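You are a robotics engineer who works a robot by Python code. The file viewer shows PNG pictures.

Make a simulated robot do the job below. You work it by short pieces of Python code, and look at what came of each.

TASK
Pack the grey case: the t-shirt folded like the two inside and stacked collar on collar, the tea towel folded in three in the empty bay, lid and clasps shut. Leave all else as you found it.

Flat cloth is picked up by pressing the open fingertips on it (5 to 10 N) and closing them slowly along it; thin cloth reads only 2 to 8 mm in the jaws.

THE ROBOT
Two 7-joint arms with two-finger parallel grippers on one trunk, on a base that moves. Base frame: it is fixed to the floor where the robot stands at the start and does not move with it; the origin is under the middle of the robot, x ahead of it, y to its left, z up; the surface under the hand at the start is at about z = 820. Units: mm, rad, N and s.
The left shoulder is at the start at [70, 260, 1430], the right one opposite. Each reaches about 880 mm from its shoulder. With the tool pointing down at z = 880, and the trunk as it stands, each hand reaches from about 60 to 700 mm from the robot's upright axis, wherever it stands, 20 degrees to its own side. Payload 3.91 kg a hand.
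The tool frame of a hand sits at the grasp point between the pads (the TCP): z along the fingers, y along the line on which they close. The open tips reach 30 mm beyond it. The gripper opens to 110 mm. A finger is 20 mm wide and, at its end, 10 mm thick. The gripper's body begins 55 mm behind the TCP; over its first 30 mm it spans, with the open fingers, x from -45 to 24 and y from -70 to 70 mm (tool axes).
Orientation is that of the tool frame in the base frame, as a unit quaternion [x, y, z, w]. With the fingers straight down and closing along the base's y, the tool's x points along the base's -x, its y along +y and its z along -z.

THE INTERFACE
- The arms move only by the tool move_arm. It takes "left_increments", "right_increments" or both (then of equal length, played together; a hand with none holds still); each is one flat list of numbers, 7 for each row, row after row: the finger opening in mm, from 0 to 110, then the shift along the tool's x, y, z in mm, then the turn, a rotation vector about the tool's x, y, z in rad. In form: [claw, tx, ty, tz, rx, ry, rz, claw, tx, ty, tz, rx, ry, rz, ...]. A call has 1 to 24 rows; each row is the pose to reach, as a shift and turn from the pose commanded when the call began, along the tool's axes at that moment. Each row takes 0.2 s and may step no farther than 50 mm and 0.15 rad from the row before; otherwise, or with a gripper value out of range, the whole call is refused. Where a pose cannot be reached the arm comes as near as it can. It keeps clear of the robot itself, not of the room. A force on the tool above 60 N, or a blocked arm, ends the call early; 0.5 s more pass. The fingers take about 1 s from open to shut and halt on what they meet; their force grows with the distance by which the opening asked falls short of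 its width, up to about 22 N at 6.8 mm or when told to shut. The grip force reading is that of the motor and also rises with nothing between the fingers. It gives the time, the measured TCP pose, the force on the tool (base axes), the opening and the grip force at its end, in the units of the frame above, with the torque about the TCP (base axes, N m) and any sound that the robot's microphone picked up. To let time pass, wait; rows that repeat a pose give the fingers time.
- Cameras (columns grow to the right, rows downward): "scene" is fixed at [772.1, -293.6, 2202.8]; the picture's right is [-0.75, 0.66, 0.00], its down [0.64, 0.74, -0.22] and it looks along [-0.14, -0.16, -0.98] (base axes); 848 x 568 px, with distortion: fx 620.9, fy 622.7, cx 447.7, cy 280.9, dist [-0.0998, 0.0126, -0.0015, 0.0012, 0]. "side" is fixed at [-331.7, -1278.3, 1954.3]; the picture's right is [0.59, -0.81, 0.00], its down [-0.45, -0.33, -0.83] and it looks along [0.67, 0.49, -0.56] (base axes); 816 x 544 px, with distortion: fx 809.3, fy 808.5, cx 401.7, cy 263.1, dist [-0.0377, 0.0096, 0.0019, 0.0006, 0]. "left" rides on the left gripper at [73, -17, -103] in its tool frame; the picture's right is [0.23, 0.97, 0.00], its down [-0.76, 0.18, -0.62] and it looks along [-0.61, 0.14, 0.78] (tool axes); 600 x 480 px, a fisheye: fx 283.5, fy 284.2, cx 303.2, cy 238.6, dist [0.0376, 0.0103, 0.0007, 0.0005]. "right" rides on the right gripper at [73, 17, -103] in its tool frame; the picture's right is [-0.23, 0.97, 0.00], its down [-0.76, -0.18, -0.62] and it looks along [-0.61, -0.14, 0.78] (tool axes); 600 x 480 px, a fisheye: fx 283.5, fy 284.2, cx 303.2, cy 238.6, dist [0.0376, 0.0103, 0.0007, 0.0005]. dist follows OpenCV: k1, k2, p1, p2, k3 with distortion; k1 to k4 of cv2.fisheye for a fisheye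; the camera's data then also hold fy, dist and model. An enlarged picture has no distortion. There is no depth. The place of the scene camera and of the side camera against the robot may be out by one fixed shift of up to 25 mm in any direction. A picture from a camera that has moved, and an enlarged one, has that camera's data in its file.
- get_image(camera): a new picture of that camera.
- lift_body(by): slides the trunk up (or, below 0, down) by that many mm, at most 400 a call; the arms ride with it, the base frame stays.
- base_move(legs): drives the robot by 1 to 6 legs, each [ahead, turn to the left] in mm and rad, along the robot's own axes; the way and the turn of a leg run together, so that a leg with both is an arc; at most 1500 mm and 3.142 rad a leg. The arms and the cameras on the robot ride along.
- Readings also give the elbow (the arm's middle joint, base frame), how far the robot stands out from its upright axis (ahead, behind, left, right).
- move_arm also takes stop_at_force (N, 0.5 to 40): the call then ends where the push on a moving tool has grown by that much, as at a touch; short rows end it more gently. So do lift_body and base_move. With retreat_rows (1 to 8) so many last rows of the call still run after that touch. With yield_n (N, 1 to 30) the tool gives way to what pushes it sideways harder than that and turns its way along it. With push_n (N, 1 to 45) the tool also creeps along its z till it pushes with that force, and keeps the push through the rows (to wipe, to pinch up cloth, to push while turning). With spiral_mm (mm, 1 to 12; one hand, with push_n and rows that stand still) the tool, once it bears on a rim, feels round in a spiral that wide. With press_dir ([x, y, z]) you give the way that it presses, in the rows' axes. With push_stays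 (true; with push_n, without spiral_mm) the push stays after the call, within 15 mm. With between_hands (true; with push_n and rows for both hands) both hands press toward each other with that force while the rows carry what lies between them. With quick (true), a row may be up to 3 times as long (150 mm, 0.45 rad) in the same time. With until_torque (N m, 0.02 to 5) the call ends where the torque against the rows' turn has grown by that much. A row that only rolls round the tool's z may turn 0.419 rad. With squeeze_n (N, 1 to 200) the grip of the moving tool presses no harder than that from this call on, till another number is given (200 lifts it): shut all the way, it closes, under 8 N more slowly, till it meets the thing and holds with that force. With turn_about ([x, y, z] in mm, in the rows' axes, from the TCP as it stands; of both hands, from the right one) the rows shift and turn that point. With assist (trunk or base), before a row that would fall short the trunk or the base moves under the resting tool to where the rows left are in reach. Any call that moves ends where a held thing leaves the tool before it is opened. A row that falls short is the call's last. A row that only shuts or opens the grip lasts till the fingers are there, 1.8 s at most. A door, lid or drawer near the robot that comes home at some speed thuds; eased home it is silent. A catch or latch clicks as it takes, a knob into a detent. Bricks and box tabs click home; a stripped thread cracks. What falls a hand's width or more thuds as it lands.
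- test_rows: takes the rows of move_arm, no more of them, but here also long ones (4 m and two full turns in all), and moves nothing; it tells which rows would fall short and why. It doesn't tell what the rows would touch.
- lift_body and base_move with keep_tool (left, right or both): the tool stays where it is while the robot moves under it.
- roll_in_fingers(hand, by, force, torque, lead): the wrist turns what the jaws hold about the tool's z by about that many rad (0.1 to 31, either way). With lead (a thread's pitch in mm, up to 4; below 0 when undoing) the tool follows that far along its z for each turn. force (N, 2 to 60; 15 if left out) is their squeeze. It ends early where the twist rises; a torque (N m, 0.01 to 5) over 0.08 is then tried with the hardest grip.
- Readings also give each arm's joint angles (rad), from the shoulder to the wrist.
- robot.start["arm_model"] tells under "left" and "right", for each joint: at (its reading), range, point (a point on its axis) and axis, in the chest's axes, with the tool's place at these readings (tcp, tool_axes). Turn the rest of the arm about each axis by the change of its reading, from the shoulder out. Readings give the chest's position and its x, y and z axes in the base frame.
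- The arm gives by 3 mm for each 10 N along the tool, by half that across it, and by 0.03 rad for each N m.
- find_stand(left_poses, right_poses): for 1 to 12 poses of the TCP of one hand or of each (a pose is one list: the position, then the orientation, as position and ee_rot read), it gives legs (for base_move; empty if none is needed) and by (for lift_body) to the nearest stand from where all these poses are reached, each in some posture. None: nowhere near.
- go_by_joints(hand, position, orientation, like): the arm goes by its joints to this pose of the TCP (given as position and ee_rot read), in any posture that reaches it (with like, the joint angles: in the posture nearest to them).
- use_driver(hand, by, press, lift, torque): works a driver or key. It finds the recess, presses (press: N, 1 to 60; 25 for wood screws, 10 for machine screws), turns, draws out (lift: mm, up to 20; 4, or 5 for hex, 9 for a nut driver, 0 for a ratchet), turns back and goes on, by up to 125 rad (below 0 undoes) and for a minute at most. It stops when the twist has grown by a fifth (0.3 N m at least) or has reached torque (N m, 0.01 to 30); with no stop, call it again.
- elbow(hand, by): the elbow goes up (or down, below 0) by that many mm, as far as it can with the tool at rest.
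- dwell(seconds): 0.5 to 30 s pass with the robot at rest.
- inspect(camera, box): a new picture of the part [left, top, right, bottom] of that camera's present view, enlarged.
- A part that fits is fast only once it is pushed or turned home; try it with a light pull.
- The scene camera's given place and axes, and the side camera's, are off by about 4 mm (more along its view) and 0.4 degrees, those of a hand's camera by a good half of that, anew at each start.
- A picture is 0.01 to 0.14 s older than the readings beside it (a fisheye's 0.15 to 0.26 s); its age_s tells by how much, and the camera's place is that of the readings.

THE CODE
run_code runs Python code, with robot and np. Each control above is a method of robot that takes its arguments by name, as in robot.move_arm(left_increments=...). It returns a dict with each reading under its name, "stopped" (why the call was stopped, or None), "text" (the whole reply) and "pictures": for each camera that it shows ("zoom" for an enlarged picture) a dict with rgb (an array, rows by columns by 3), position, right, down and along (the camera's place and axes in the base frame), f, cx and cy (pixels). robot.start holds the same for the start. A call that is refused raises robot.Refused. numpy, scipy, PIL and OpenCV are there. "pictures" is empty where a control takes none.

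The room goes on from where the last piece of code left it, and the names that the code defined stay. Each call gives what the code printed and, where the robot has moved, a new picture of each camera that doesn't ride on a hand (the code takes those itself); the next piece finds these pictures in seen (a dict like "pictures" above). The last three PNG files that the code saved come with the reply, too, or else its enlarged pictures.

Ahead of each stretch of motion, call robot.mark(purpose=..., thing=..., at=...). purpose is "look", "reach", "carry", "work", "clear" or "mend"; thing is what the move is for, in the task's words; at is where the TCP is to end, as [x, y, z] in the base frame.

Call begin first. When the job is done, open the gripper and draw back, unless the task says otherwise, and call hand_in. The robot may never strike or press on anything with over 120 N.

Request:
begin()

```text
The code runs in /workdir/runs/start0.
clock: 0.0
left_position: [597.6, 249.4, 932.3]
left_ee_rot: [0.0, 1.0, 0.002, -0.002]
left_contact_force: [0.0, 0.0, 0.0]
left_ft_torque: [0.0, 0.0, 0.0]
left_grip_width: 110.0
left_finger_force: 0.1
left_joint angles: [0.527, -0.009, -0.012, 1.157, -0.035, -1.686, 0.051]
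left_elbow: [287.0, 256.0, 1118.0]
right_position: [465.6, -227.0, 931.7]
right_ee_rot: [-0.003, 1.0, -0.001, 0.001]
right_contact_force: [0.0, 0.0, 0.0]
right_ft_torque: [0.0, 0.0, 0.0]
right_grip_width: 110.0
right_finger_force: 0.0
right_joint angles: [0.173, -0.108, 0.119, 1.691, -0.442, -1.876, 0.318]
right_elbow: [165.0, -223.0, 1064.0]
trunk travel left (down, up): [-940.0, 0.0]
robot x, y, heading: [1.9, -1.4, -0.001]
stands out: [640.0, 280.0, 320.0, 320.0]
chest position: [0.2, 0.0, 1429.9]
chest axes: [[1.0, 0.0, -0.0002], [0.0, 1.0, 0.0], [0.0002, 0.0, 1.0]]
at 0 s; pictures: scene, side
```

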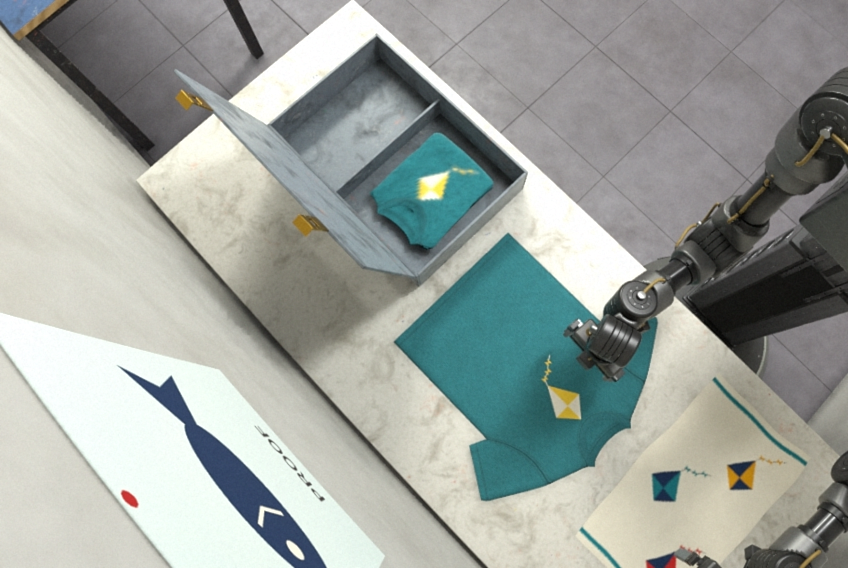

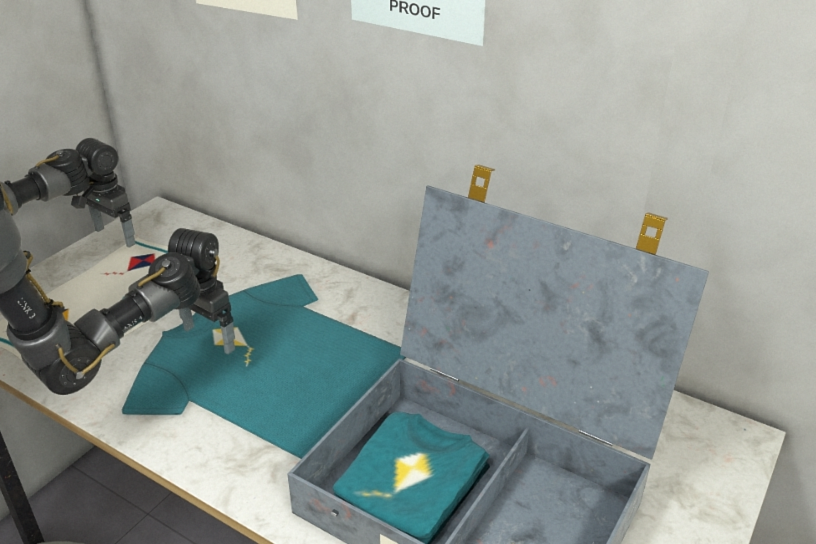

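```python
import numpy as np, cv2
from PIL import Image
print(robot.start.keys())
for k,v in robot.start['pictures'].items():
    print(k,{a:(b if a!='rgb' else b.shape) for a,b in v.items()})
print(robot.start['arm_model'])
P={}
for c in ['scene','side','left','right']:
    r=robot.get_image(camera=c)
    P[c]=r['pictures'][c]
    print(c,{a:(b if a!='rgb' else b.shape) for a,b in P[c].items()})
Image.fromarray(P['left']['rgb']).resize((1200,960),Image.LANCZOS).save('left.png')
Image.fromarray(P['right']['rgb']).resize((1200,960),Image.LANCZOS).save('right.png')
Image.fromarray(P['scene']['rgb']).resize((1696,1136),Image.LANCZOS).save('scene.png')
```

```text
dict_keys(['stopped', 'text', 'clock', 'left_position', 'left_ee_rot', 'left_contact_force', 'left_ft_torque', 'left_grip_width', 'left_finger_force', 'left_joint angles', 'left_elbow', 'right_position', 'right_ee_rot', 'right_contact_force', 'right_ft_torque', 'right_grip_width', 'right_finger_force', 'right_joint angles', 'right_elbow', 'trunk travel left (down, up)', 'robot x, y, heading', 'stands out', 'chest position', 'chest axes', 'pictures', 'arm_model'])
scene {'position': array([ 772.1, -293.6, 2202.8]), 'right': array([-0.7549,  0.6558,  0.    ]), 'down': array([ 0.6403,  0.7371, -0.2164]), 'along': array([-0.1419, -0.1633, -0.9763]), 'f': 620.9, 'cx': 447.7, 'cy': 280.9, 'fy': 622.7, 'dist': array([-0.0998,  0.0126, -0.0015,  0.0012,  0.    ]), 'model': 'radial', 'age_s': 0.082, 'rgb': (568, 848, 3)}
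right {'position': array([ 392. , -210.2, 1034.2]), 'right': array([ 0.2189,  0.9757, -0.001 ]), 'down': array([ 0.7612, -0.1702,  0.6258]), 'along': array([ 0.6105, -0.1378, -0.78  ]), 'f': 283.5, 'cx': 303.2, 'cy': 238.6, 'fy': 284.2, 'dist': array([0.0376, 0.0103, 0.0007, 0.0005]), 'model': 'fisheye', 'age_s': 0.191, 'rgb': (480, 600, 3)}
left {'position': array([ 525.1,  232. , 1036. ]), 'right': array([-0.2281,  0.9736,  0.0042]), 'down': array([0.7633, 0.1761, 0.6216]), 'along': array([ 0.6045,  0.1451, -0.7833]), 'f': 283.5, 'cx': 303.2, 'cy': 238.6, 'fy': 284.2, 'dist': array([0.0376, 0.0103, 0.0007, 0.0005]), 'model': 'fisheye', 'age_s': 0.243, 'rgb': (480, 600, 3)}
side {'position': array([ -331.7, -1278.3,  1954.3]), 'right': array([ 0.5905, -0.807 ,  0.    ]), 'down': array([-0.4542, -0.3323, -0.8266]), 'along': array([ 0.6671,  0.4881, -0.5628]), 'f': 809.3, 'cx': 401.7, 'cy': 263.1, 'fy': 808.5, 'dist': array([-0.0377,  0.0096,  0.0019,  0.0006,  0.    ]), 'model': 'radial', 'age_s': 0.068, 'rgb': (544, 816, 3)}
{'left': {'at': [0.52674, -0.0089, -0.01274, 1.15663, -0.0356, -1.68686, 0.05061], 'range': [[-1.15192, 2.96706], [-0.40143, 2.56563], [-2.56563, 2.56563], [0.03491, 2.51327], [-1.46608, 1.46608], [-2.00713, 2.00713], [-3.00197, 3.00197]], 'point': [[69.8, 187.8, 0.1], [69.8, 260.1, 0.1], [126.9, 259.1, -98.0], [286.8, 256.4, -311.4], [520.9, 252.7, -316.1], [597.8, 248.8, -307.4], [597.7, 249.0, -362.4]], 'axis': [[0.0, -1.0, 0.0], [0.8644, 0.0, 0.5028], [-0.5028, 0.0088, 0.8644], [-0.0155, -0.9999, 0.0012], [-0.1125, 0.0029, 0.9936], [-0.0509, -0.9987, -0.0028], [0.0031, -0.003, 1.0]], 'slides': [False, False, False, False, False, False, False], 'tcp': [597.2, 249.4, -497.4], 'tool_axes': [[-1.0, 0.0003, 0.0031], [0.0003, 1.0, 0.003], [-0.0031, 0.003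, -1.0]]}, 'right': {'at': [0.17226, -0.10856, 0.11903, 1.69157, -0.44209, -1.87605, 0.31713], 'range': [[-1.15192, 2.96706], [-0.40143, 2.56563], [-2.56563, 2.56563], [0.03491, 2.51327], [-1.46608, 1.46608], [-2.00713, 2.00713], [-3.00197, 3.00197]], 'point': [[69.8, -187.8, 0.1], [69.8, -260.2, 0.1], [89.1, -247.9, -111.1], [164.7, -222.8, -365.6], [394.7, -250.1, -331.4], [464.8, -226.5, -308.0], [464.9, -226.6, -363.0]], 'axis': [[0.0, -1.0, 0.0], [-0.9852, 0.0, -0.1716], [0.1706, 0.1084, -0.9794], [-0.0984, -0.9871, -0.1264], [0.2876, 0.0934, -0.9532], [0.3186, -0.9479, 0.0033], [0.0029, -0.0025, -1.0]], 'slides': [False, False, False, False, False, False, False], 'tcp': [465.3, -227.0, -498.0], 'tool_axes': [[-1.0, -0.0071, -0.0028], [-0.0071, 1.0, -0.0025], [0.0029, -0.0025, -1.0]]}}
scene {'position': array([ 772.1, -293.6, 2202.8]), 'right': array([-0.7549,  0.6558,  0.    ]), 'down': array([ 0.6403,  0.7371, -0.2164]), 'along': array([-0.1419, -0.1633, -0.9763]), 'f': 620.9, 'cx': 447.7, 'cy': 280.9, 'fy': 622.7, 'dist': array([-0.0998,  0.0126, -0.0015,  0.0012,  0.    ]), 'model': 'radial', 'age_s': 0.082, 'rgb': (568, 848, 3)}
side {'position': array([ -331.7, -1278.3,  1954.3]), 'right': array([ 0.5905, -0.807 ,  0.    ]), 'down': array([-0.4542, -0.3323, -0.8266]), 'along': array([ 0.6671,  0.4881, -0.5628]), 'f': 809.3, 'cx': 401.7, 'cy': 263.1, 'fy': 808.5, 'dist': array([-0.0377,  0.0096,  0.0019,  0.0006,  0.    ]), 'model': 'radial', 'age_s': 0.068, 'rgb': (544, 816, 3)}
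left {'position': array([ 525.1,  232. , 1036. ]), 'right': array([-0.2281,  0.9736,  0.0042]), 'down': array([0.7633, 0.1761, 0.6216]), 'along': array([ 0.6045,  0.1451, -0.7833]), 'f': 283.5, 'cx': 303.2, 'cy': 238.6, 'fy': 284.2, 'dist': array([0.0376, 0.0103, 0.0007, 0.0005]), 'model': 'fisheye', 'age_s': 0.243, 'rgb': (480, 600, 3)}
right {'position': array([ 392. , -210.2, 1034.2]), 'right': array([ 0.2189,  0.9757, -0.001 ]), 'down': array([ 0.7612, -0.1702,  0.6258]), 'along': array([ 0.6105, -0.1378, -0.78  ]), 'f': 283.5, 'cx': 303.2, 'cy': 238.6, 'fy': 284.2, 'dist': array([0.0376, 0.0103, 0.0007, 0.0005]), 'model': 'fisheye', 'age_s': 0.191, 'rgb': (480, 600, 3)}
at 0 s; pictures: left.png, right.png, scene.png
```

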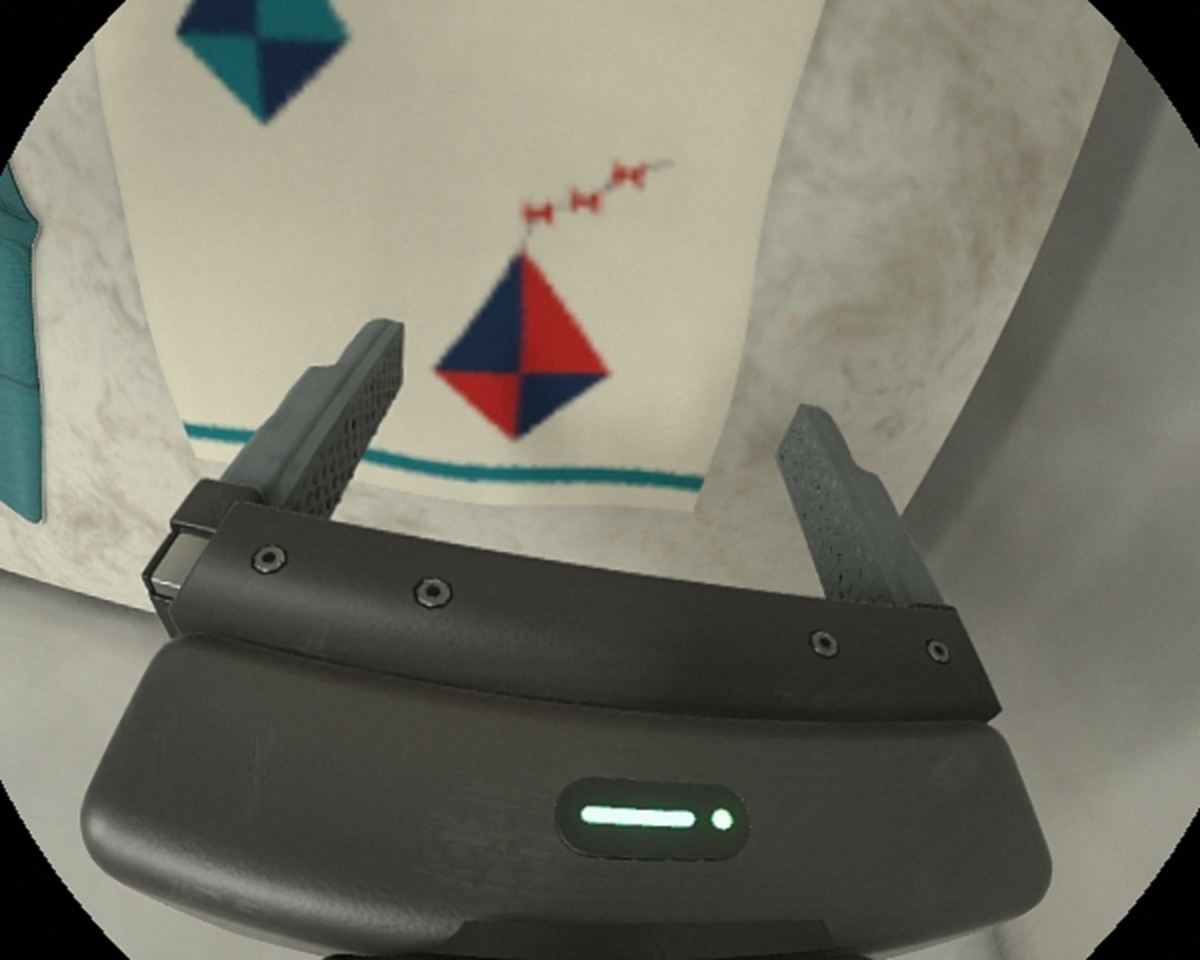

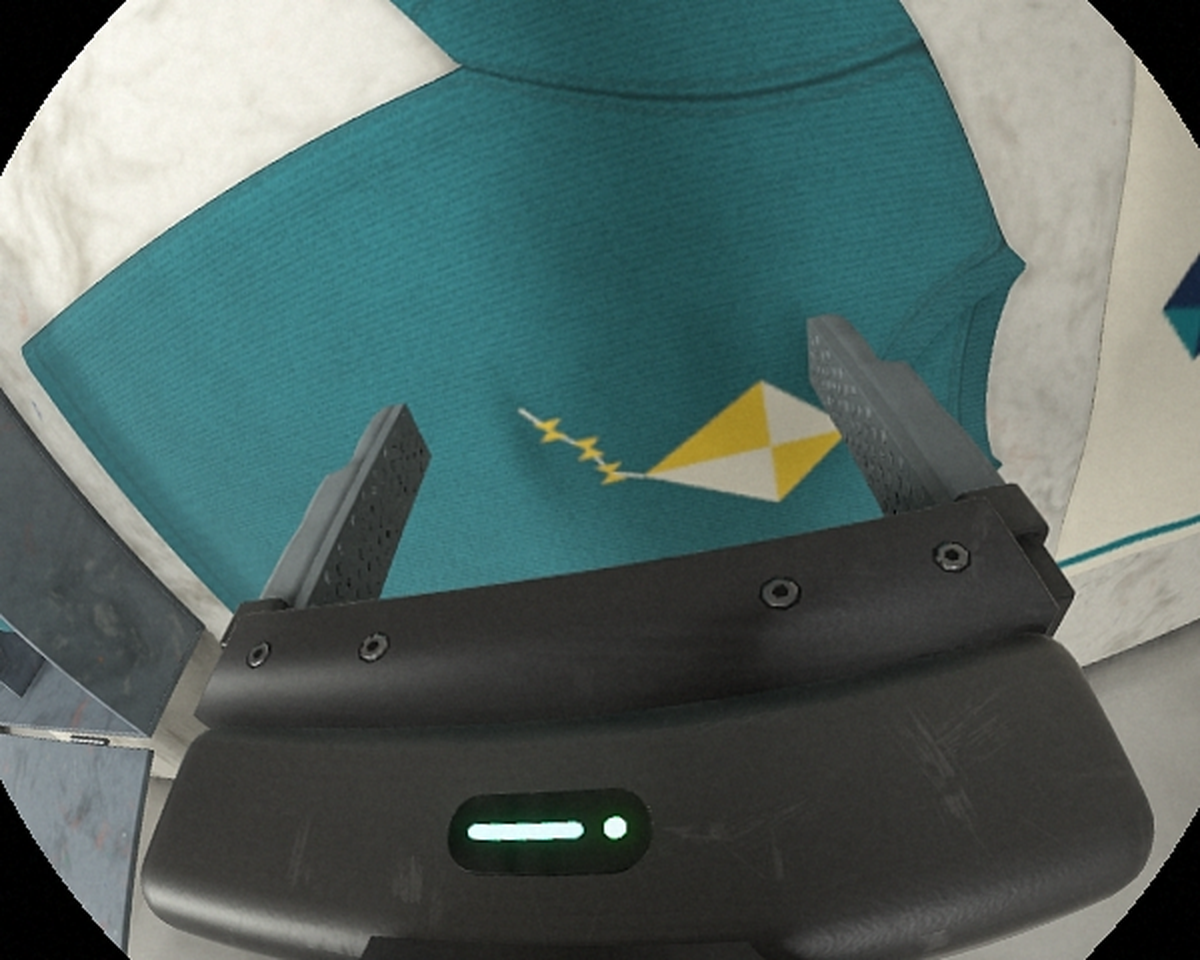

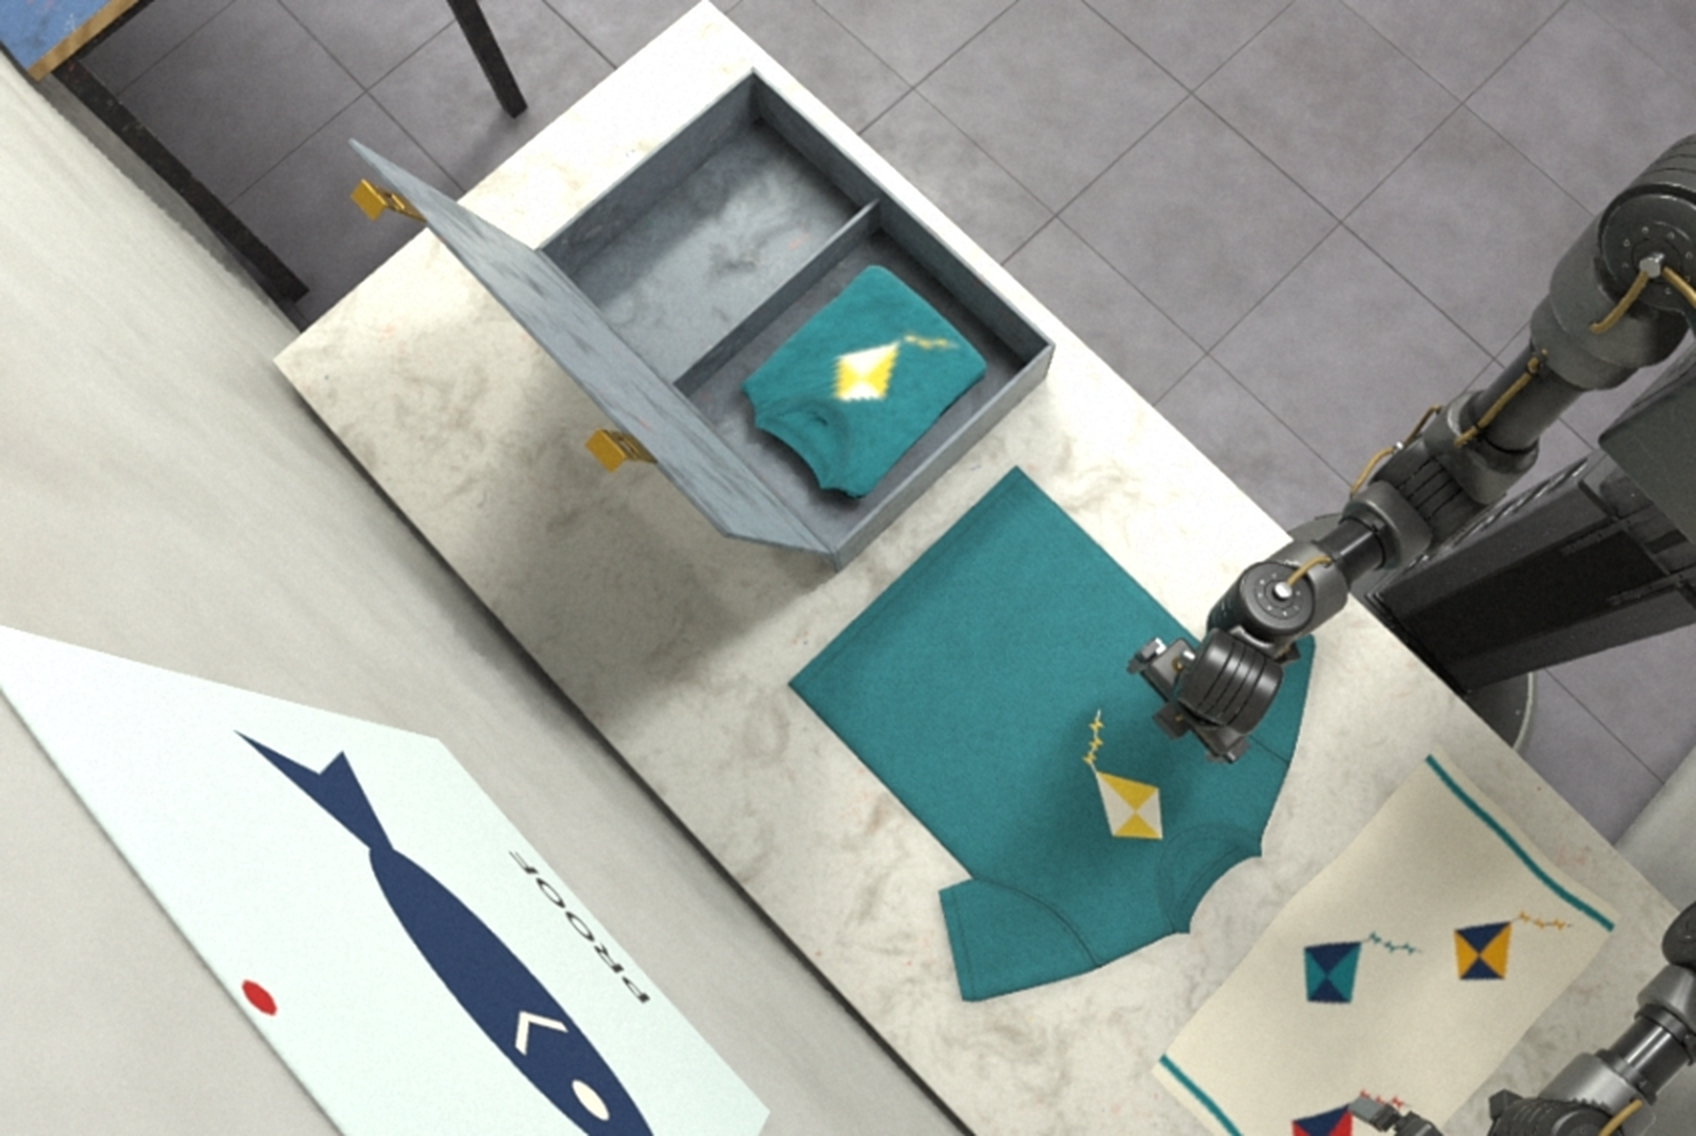

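```python
from scipy.spatial.transform import Rotation as Rot
def camR(c): return np.array([c['right'],c['down'],c['along']],float)
def proj(c,pts):
    pts=np.asarray(pts,float); sh=pts.shape[:-1]
    q=(pts.reshape(-1,3)-c['position'])@camR(c).T
    fy=c.get('fy',c['f']); d=c.get('dist',None)
    if c.get('model')=='fisheye':
        r=np.hypot(q[:,0],q[:,1]); th=np.arctan2(r,q[:,2])
        td=th*(1+d[0]*th**2+d[1]*th**4+d[2]*th**6+d[3]*th**8)
        s=td/np.maximum(r,1e-9); x=q[:,0]*s; y=q[:,1]*s
    else:
        x=q[:,0]/q[:,2]; y=q[:,1]/q[:,2]
        if d is not None and len(d)>=5:
            r2=x*x+y*y; k=1+d[0]*r2+d[1]*r2**2+d[4]*r2**3
            x,y=x*k+2*d[2]*x*y+d[3]*(r2+2*x*x), y*k+d[2]*(r2+2*y*y)+2*d[3]*x*y
    return np.stack([c['f']*x+c['cx'],fy*y+c['cy']],-1).reshape(sh+(2,))
def ray(c,uv):
    K=np.array([[c['f'],0,c['cx']],[0,c.get('fy',c['f']),c['cy']],[0,0,1]],float)
    p=np.array(uv,float).reshape(1,1,2); d=c.get('dist',None)
    if c.get('model')=='fisheye':
        xd=(uv[0]-K[0,2])/K[0,0]; yd=(uv[1]-K[1,2])/K[1,1]; td=np.hypot(xd,yd); th=td
        for i in range(30): th=td/(1+d[0]*th**2+d[1]*th**4+d[2]*th**6+d[3]*th**8)
        v=np.array([xd/td*np.sin(th),yd/td*np.sin(th),np.cos(th)])
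    else:
        n=cv2.undistortPoints(p,K,None if d is None else np.array(d,float)).ravel(); v=np.array([n[0],n[1],1])
    v=v@camR(c); return v/np.linalg.norm(v)
def onz(c,uv,z):
    v=ray(c,uv); return c['position']+v*(z-c['position'][2])/v[2]
def tri(*obs):
    A=np.zeros((3,3)); b=np.zeros(3)
    for c,uv in obs:
        v=ray(c,uv); M=np.eye(3)-np.outer(v,v); A+=M; b+=M@c['position']
    p=np.linalg.solve(A,b)
    return p.round(1),[round(float(np.linalg.norm(np.cross(p-c['position'],ray(c,uv)))),1) for c,uv in obs]
def ortho(c,z,x0,x1,y0,y1,s=1.0,grid=50,fn=None):
    # up = +x, left = +y
    xs=np.arange(x1,x0,-1/s); ys=np.arange(y1,y0,-1/s)
    X,Y=np.meshgrid(xs,ys,indexing='ij')
    uv=proj(c,np.stack([X,Y,np.full_like(X,z)],-1)).astype(np.float32)
    im=cv2.remap(np.ascontiguousarray(c['rgb']),uv[...,0],uv[...,1],cv2.INTER_CUBIC)
    if grid:
        ov=im.copy()
        for x in range(int(np.ceil(x0/grid))*grid,int(x1)+1,grid):
            r=int(round((x1-x)*s)); cv2.line(ov,(0,r),(im.shape[1],r),(255,0,0),1)
        for y in range(int(np.ceil(y0/grid))*grid,int(y1)+1,grid):
            r=int(round((y1-y)*s)); cv2.line(ov,(r,0),(r,im.shape[0]),(255,0,0),1)
        im=cv2.addWeighted(ov,0.3,im,0.7,0)
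        for x in range(int(np.ceil(x0/grid))*grid,int(x1)+1,grid):
            cv2.putText(im,str(x),(2,int((x1-x)*s)-2),0,0.4,(255,0,0),1)
        for y in range(int(np.ceil(y0/grid))*grid,int(y1)+1,grid):
            cv2.putText(im,str(y),(int((y1-y)*s)+2,12),0,0.4,(255,0,0),1)
    if fn: Image.fromarray(im).save(fn)
    return im
ortho(P['scene'],820,150,1000,-1250,500,1.0,50,'o1.png')
ortho(P['side'],820,150,1000,-1250,500,1.0,50,'o2.png')
r=robot.inspect(camera='side',box=[270,330,670,544]); Image.fromarray(r['pictures']['zoom']['rgb']).save('z1.png')
print({a:(b if a!='rgb' else b.shape) for a,b in r['pictures']['zoom'].items()})
```

```text
{'position': array([ -331.7, -1278.3,  1954.3]), 'right': array([ 0.5905, -0.807 ,  0.    ]), 'down': array([-0.4542, -0.3323, -0.8266]), 'along': array([ 0.6671,  0.4881, -0.5628]), 'f': 1641.6, 'cx': 268.4, 'cy': -36.7, 'age_s': 0.068, 'rgb': (542, 816, 3)}
at 0 s; pictures: o1.png, o2.png, z1.png
```

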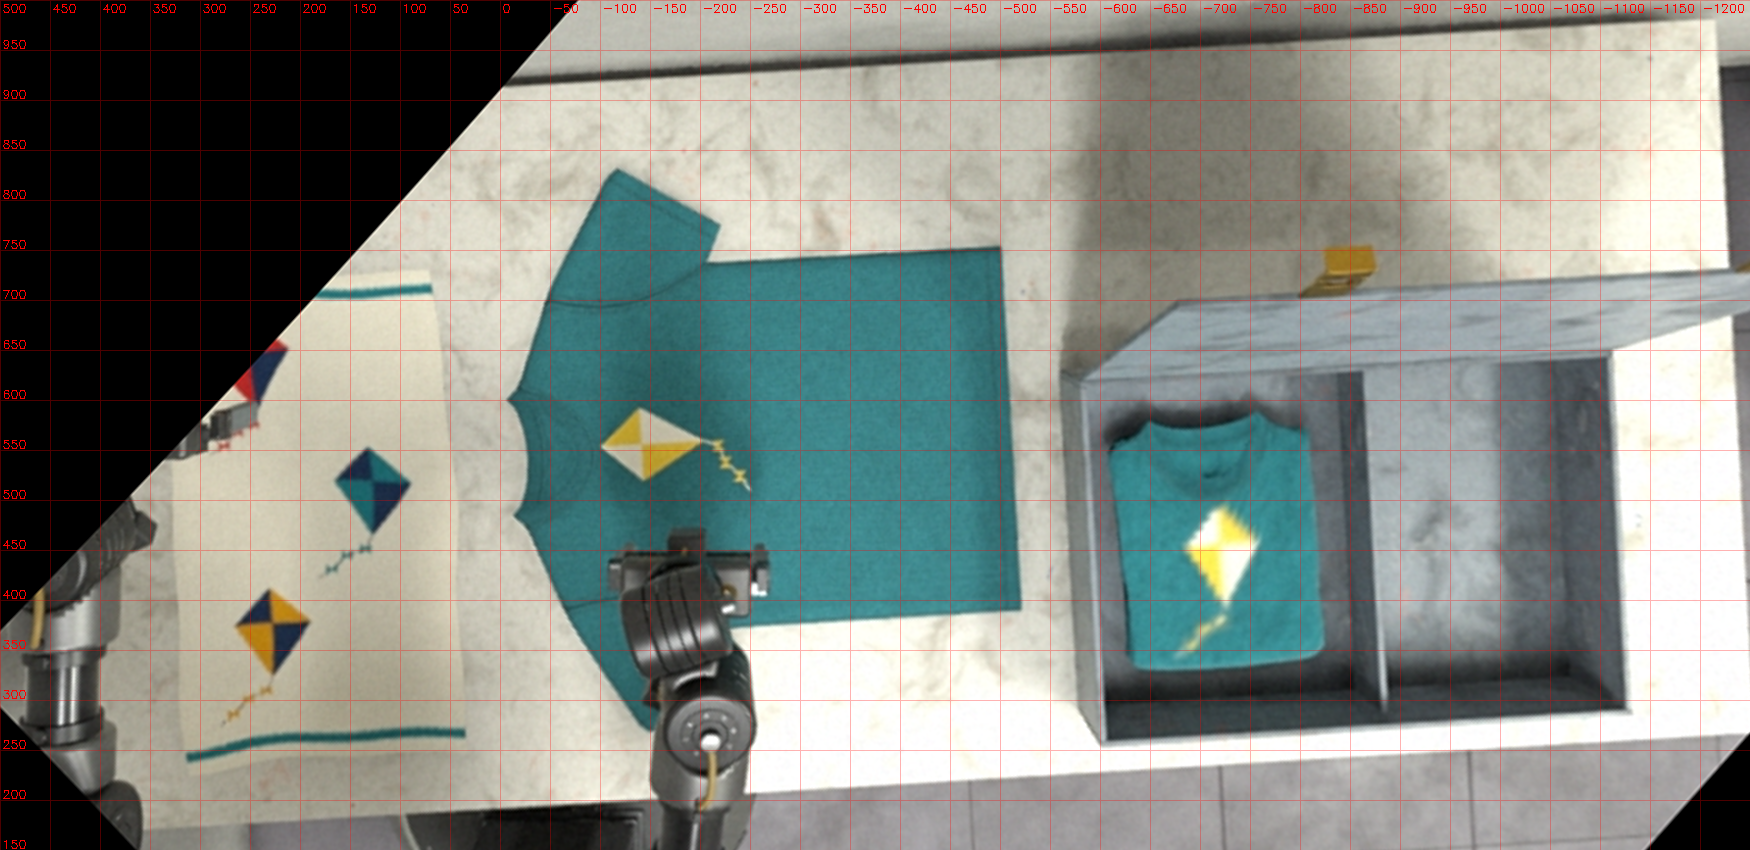

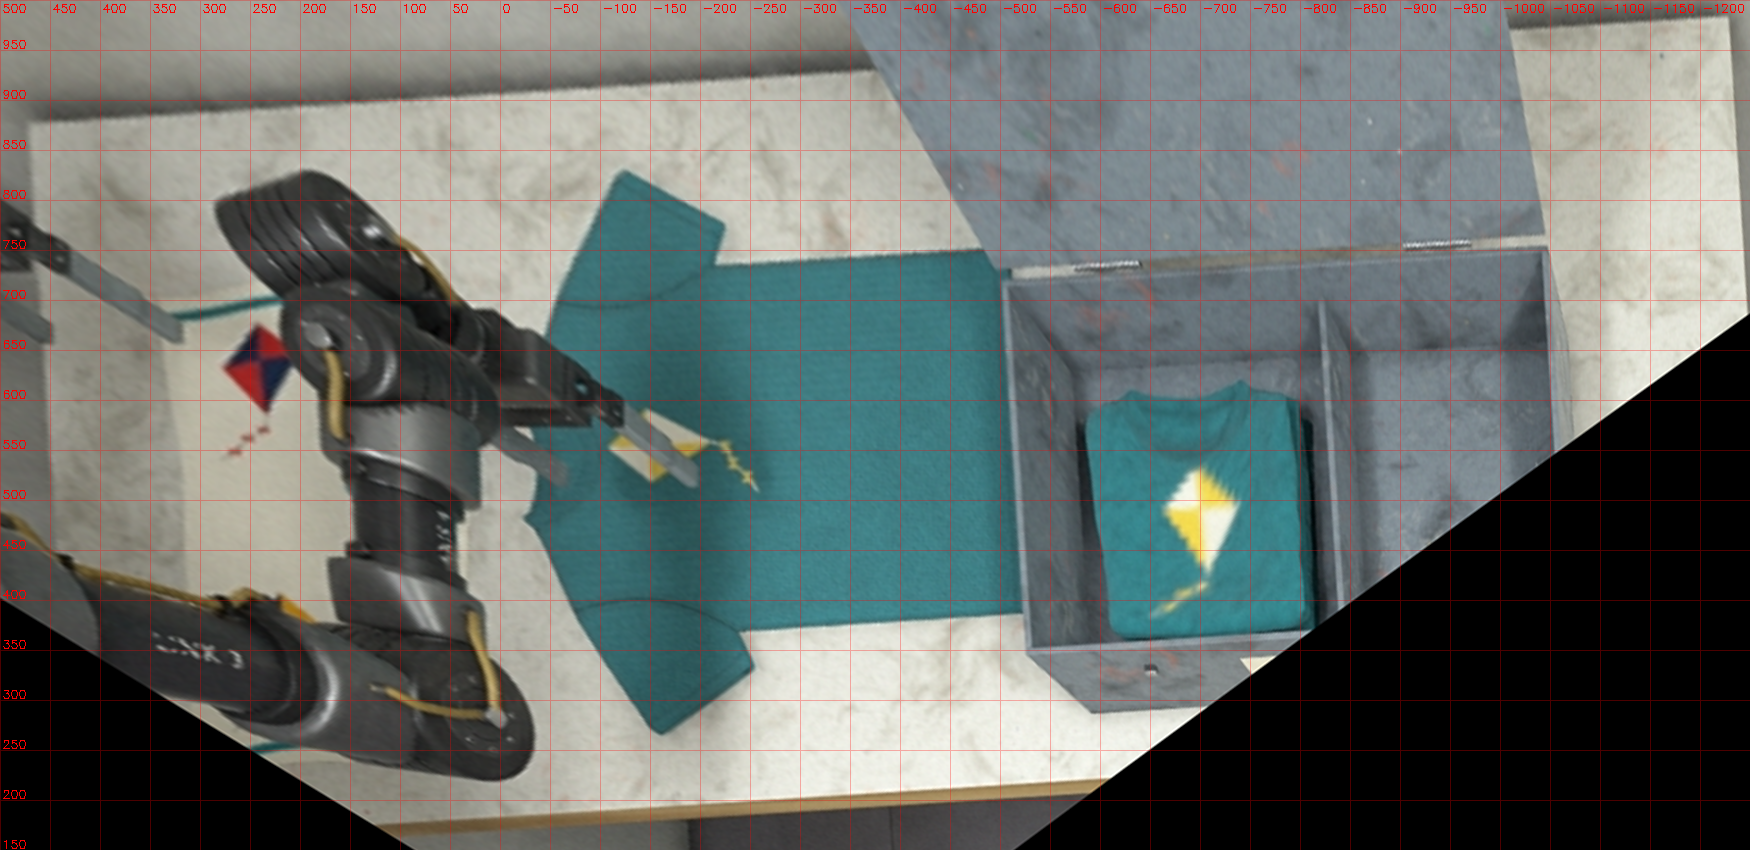

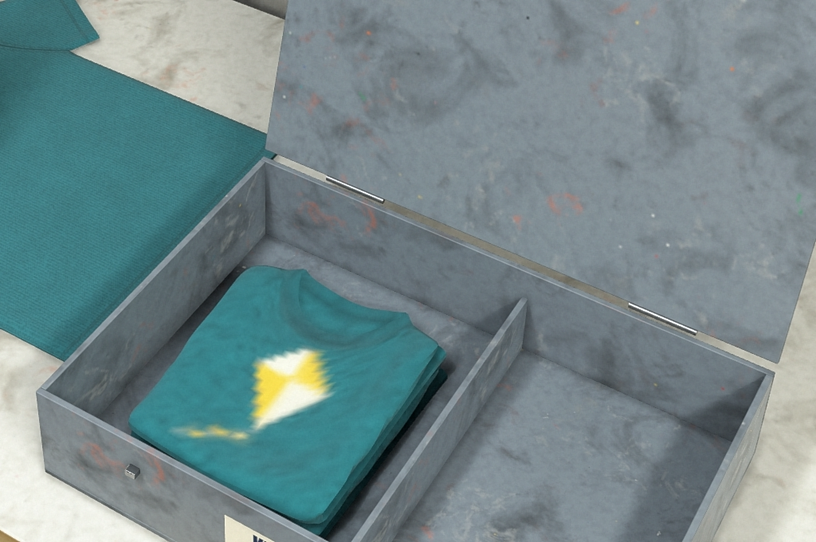

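```python
def zoom(cam,box,fn=None,scale=1):
    r=robot.inspect(camera=cam,box=box); z=r['pictures']['zoom']
    if fn:
        im=Image.fromarray(z['rgb'])
        if scale!=1: im=im.resize((int(im.width*scale),int(im.height*scale)),Image.LANCZOS)
        im.save(fn)
    return z
Z1=zoom('side',[320,400,520,544],'z1.png',1.5)
Z2=zoom('scene',[355,120,515,260],'z2.png',1.5)
Z3=zoom('side',[450,150,690,280],'z3.png',1.5)
```

```text
at 0 s; pictures: z1.png, z2.png, z3.png
```

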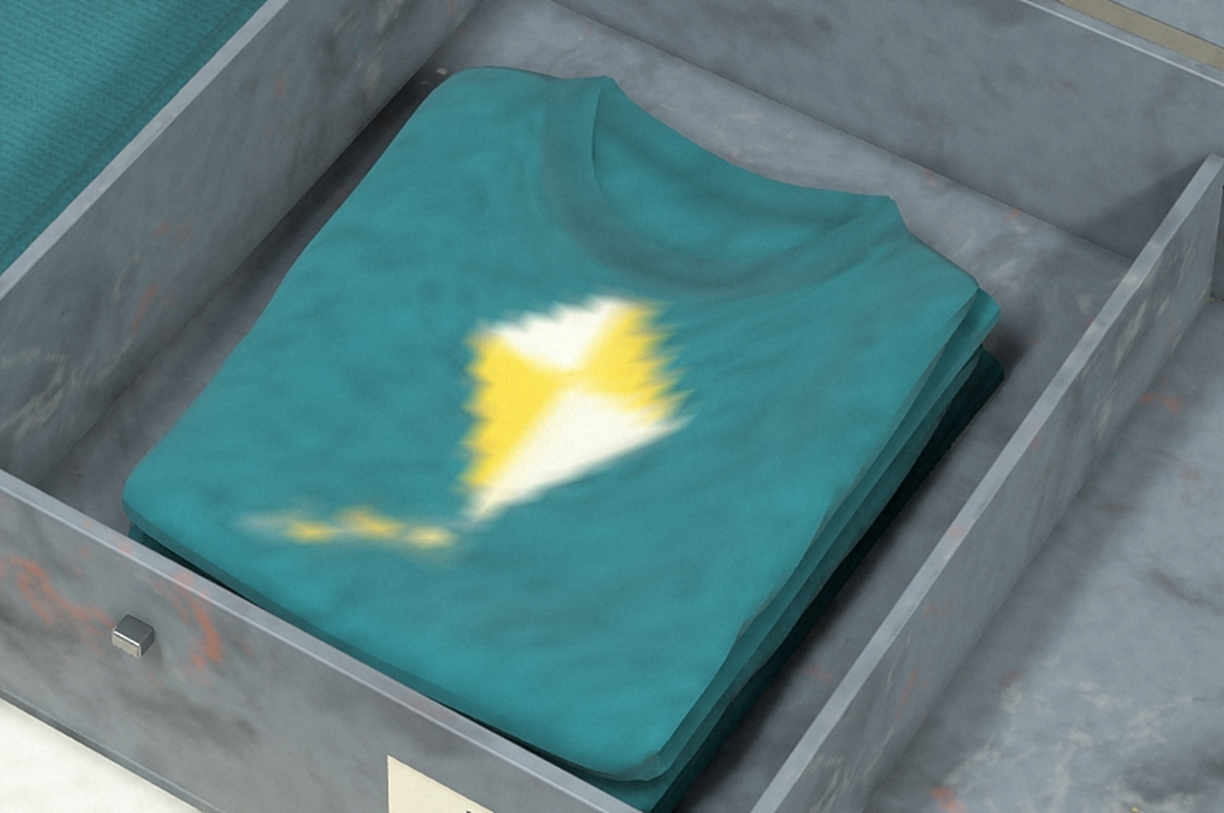

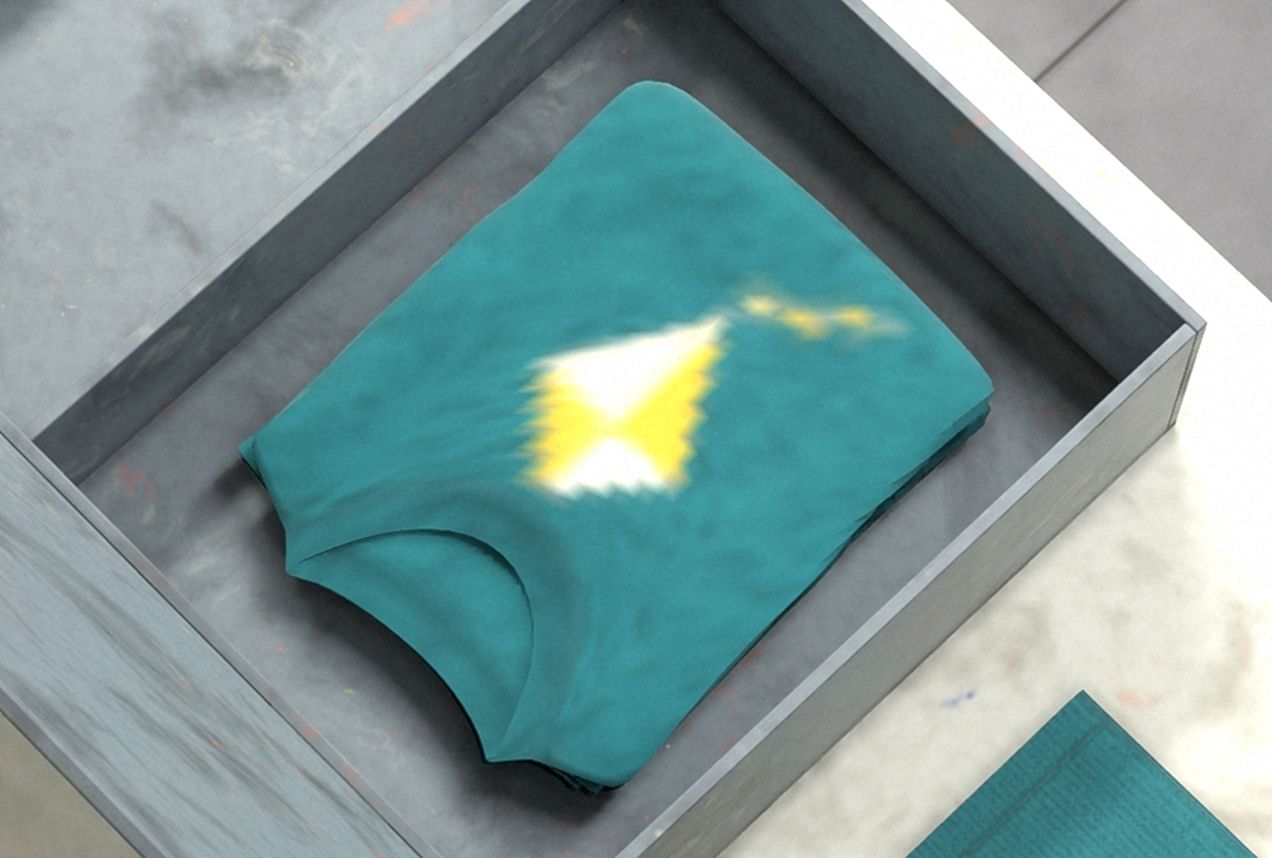

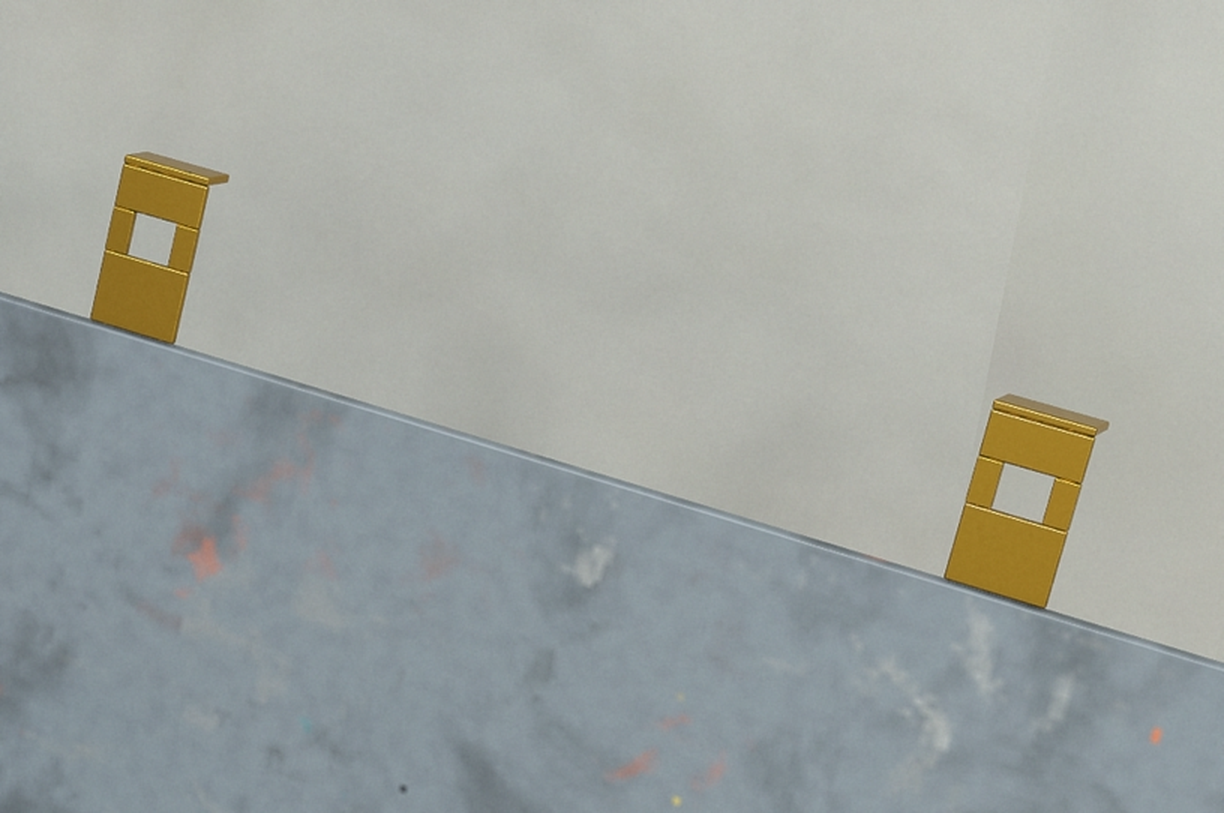

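```python
Z4=zoom('scene',[530,370,660,490],'z1.png',1.5)
Z5=zoom('side',[110,260,330,430],'z2.png',1.5)
Z6=zoom('right',[400,60,560,260],'z3.png',1.5)
```

```text
at 0 s; pictures: z1.png, z2.png, z3.png
```

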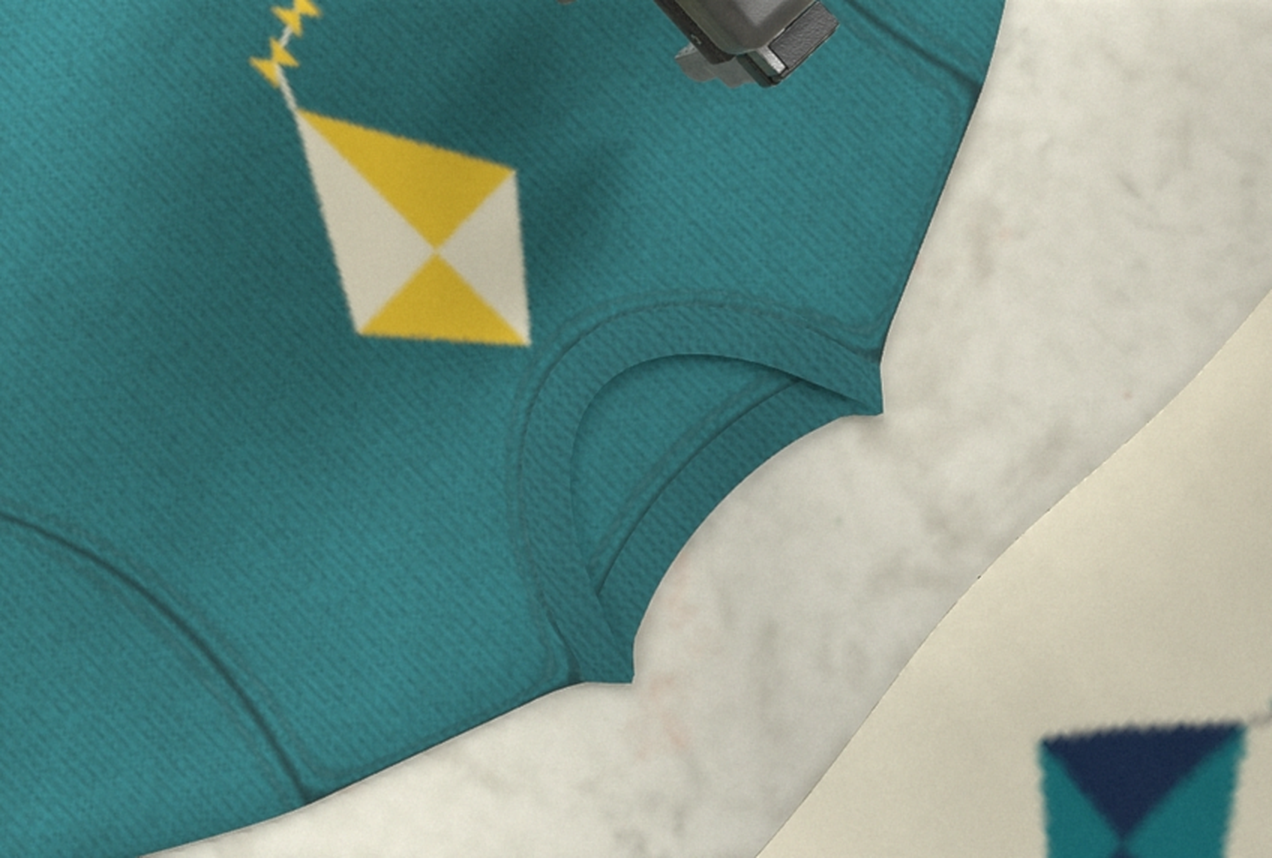

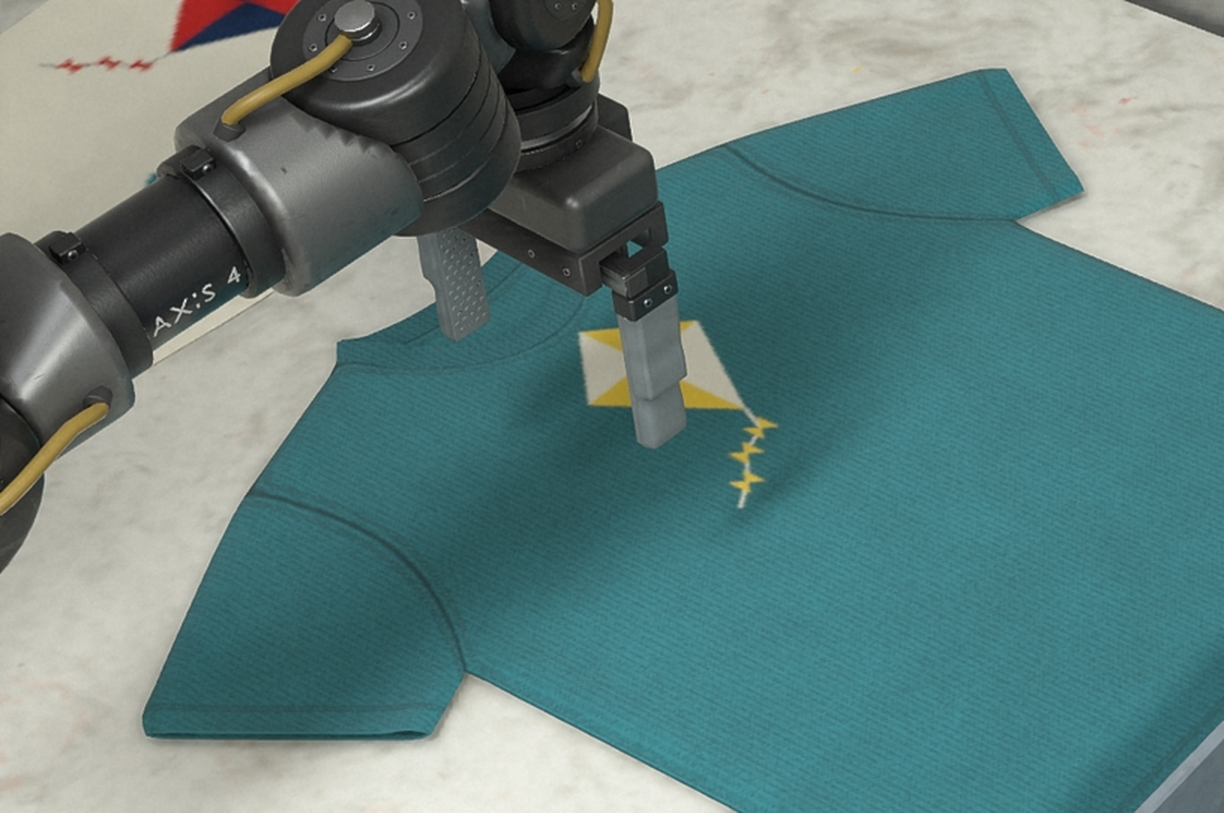

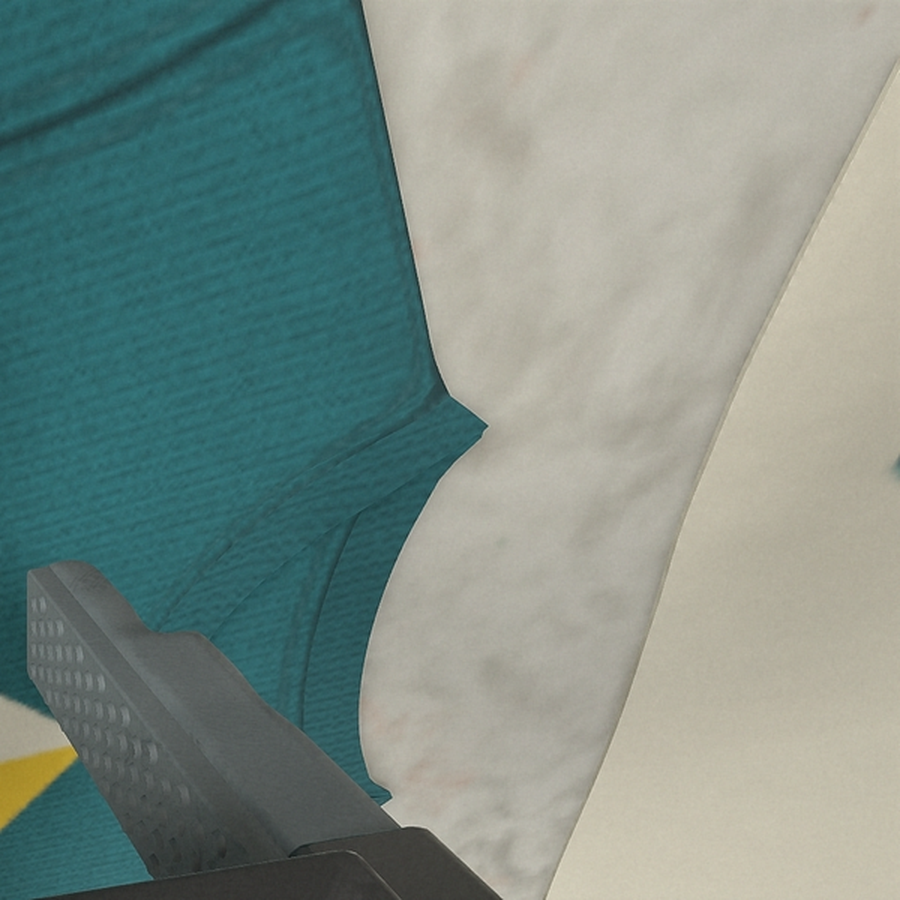

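```python
a=ortho(P['right'],823,300,700,-550,100,2,50,'o1.png')
b=ortho(P['scene'],823,300,700,-550,100,2,50,'o2.png')
c=ortho(P['left'],823,300,760,0,480,2,50,'o3.png')
```

```text
at 0 s; pictures: o1.png, o2.png, o3.png
```

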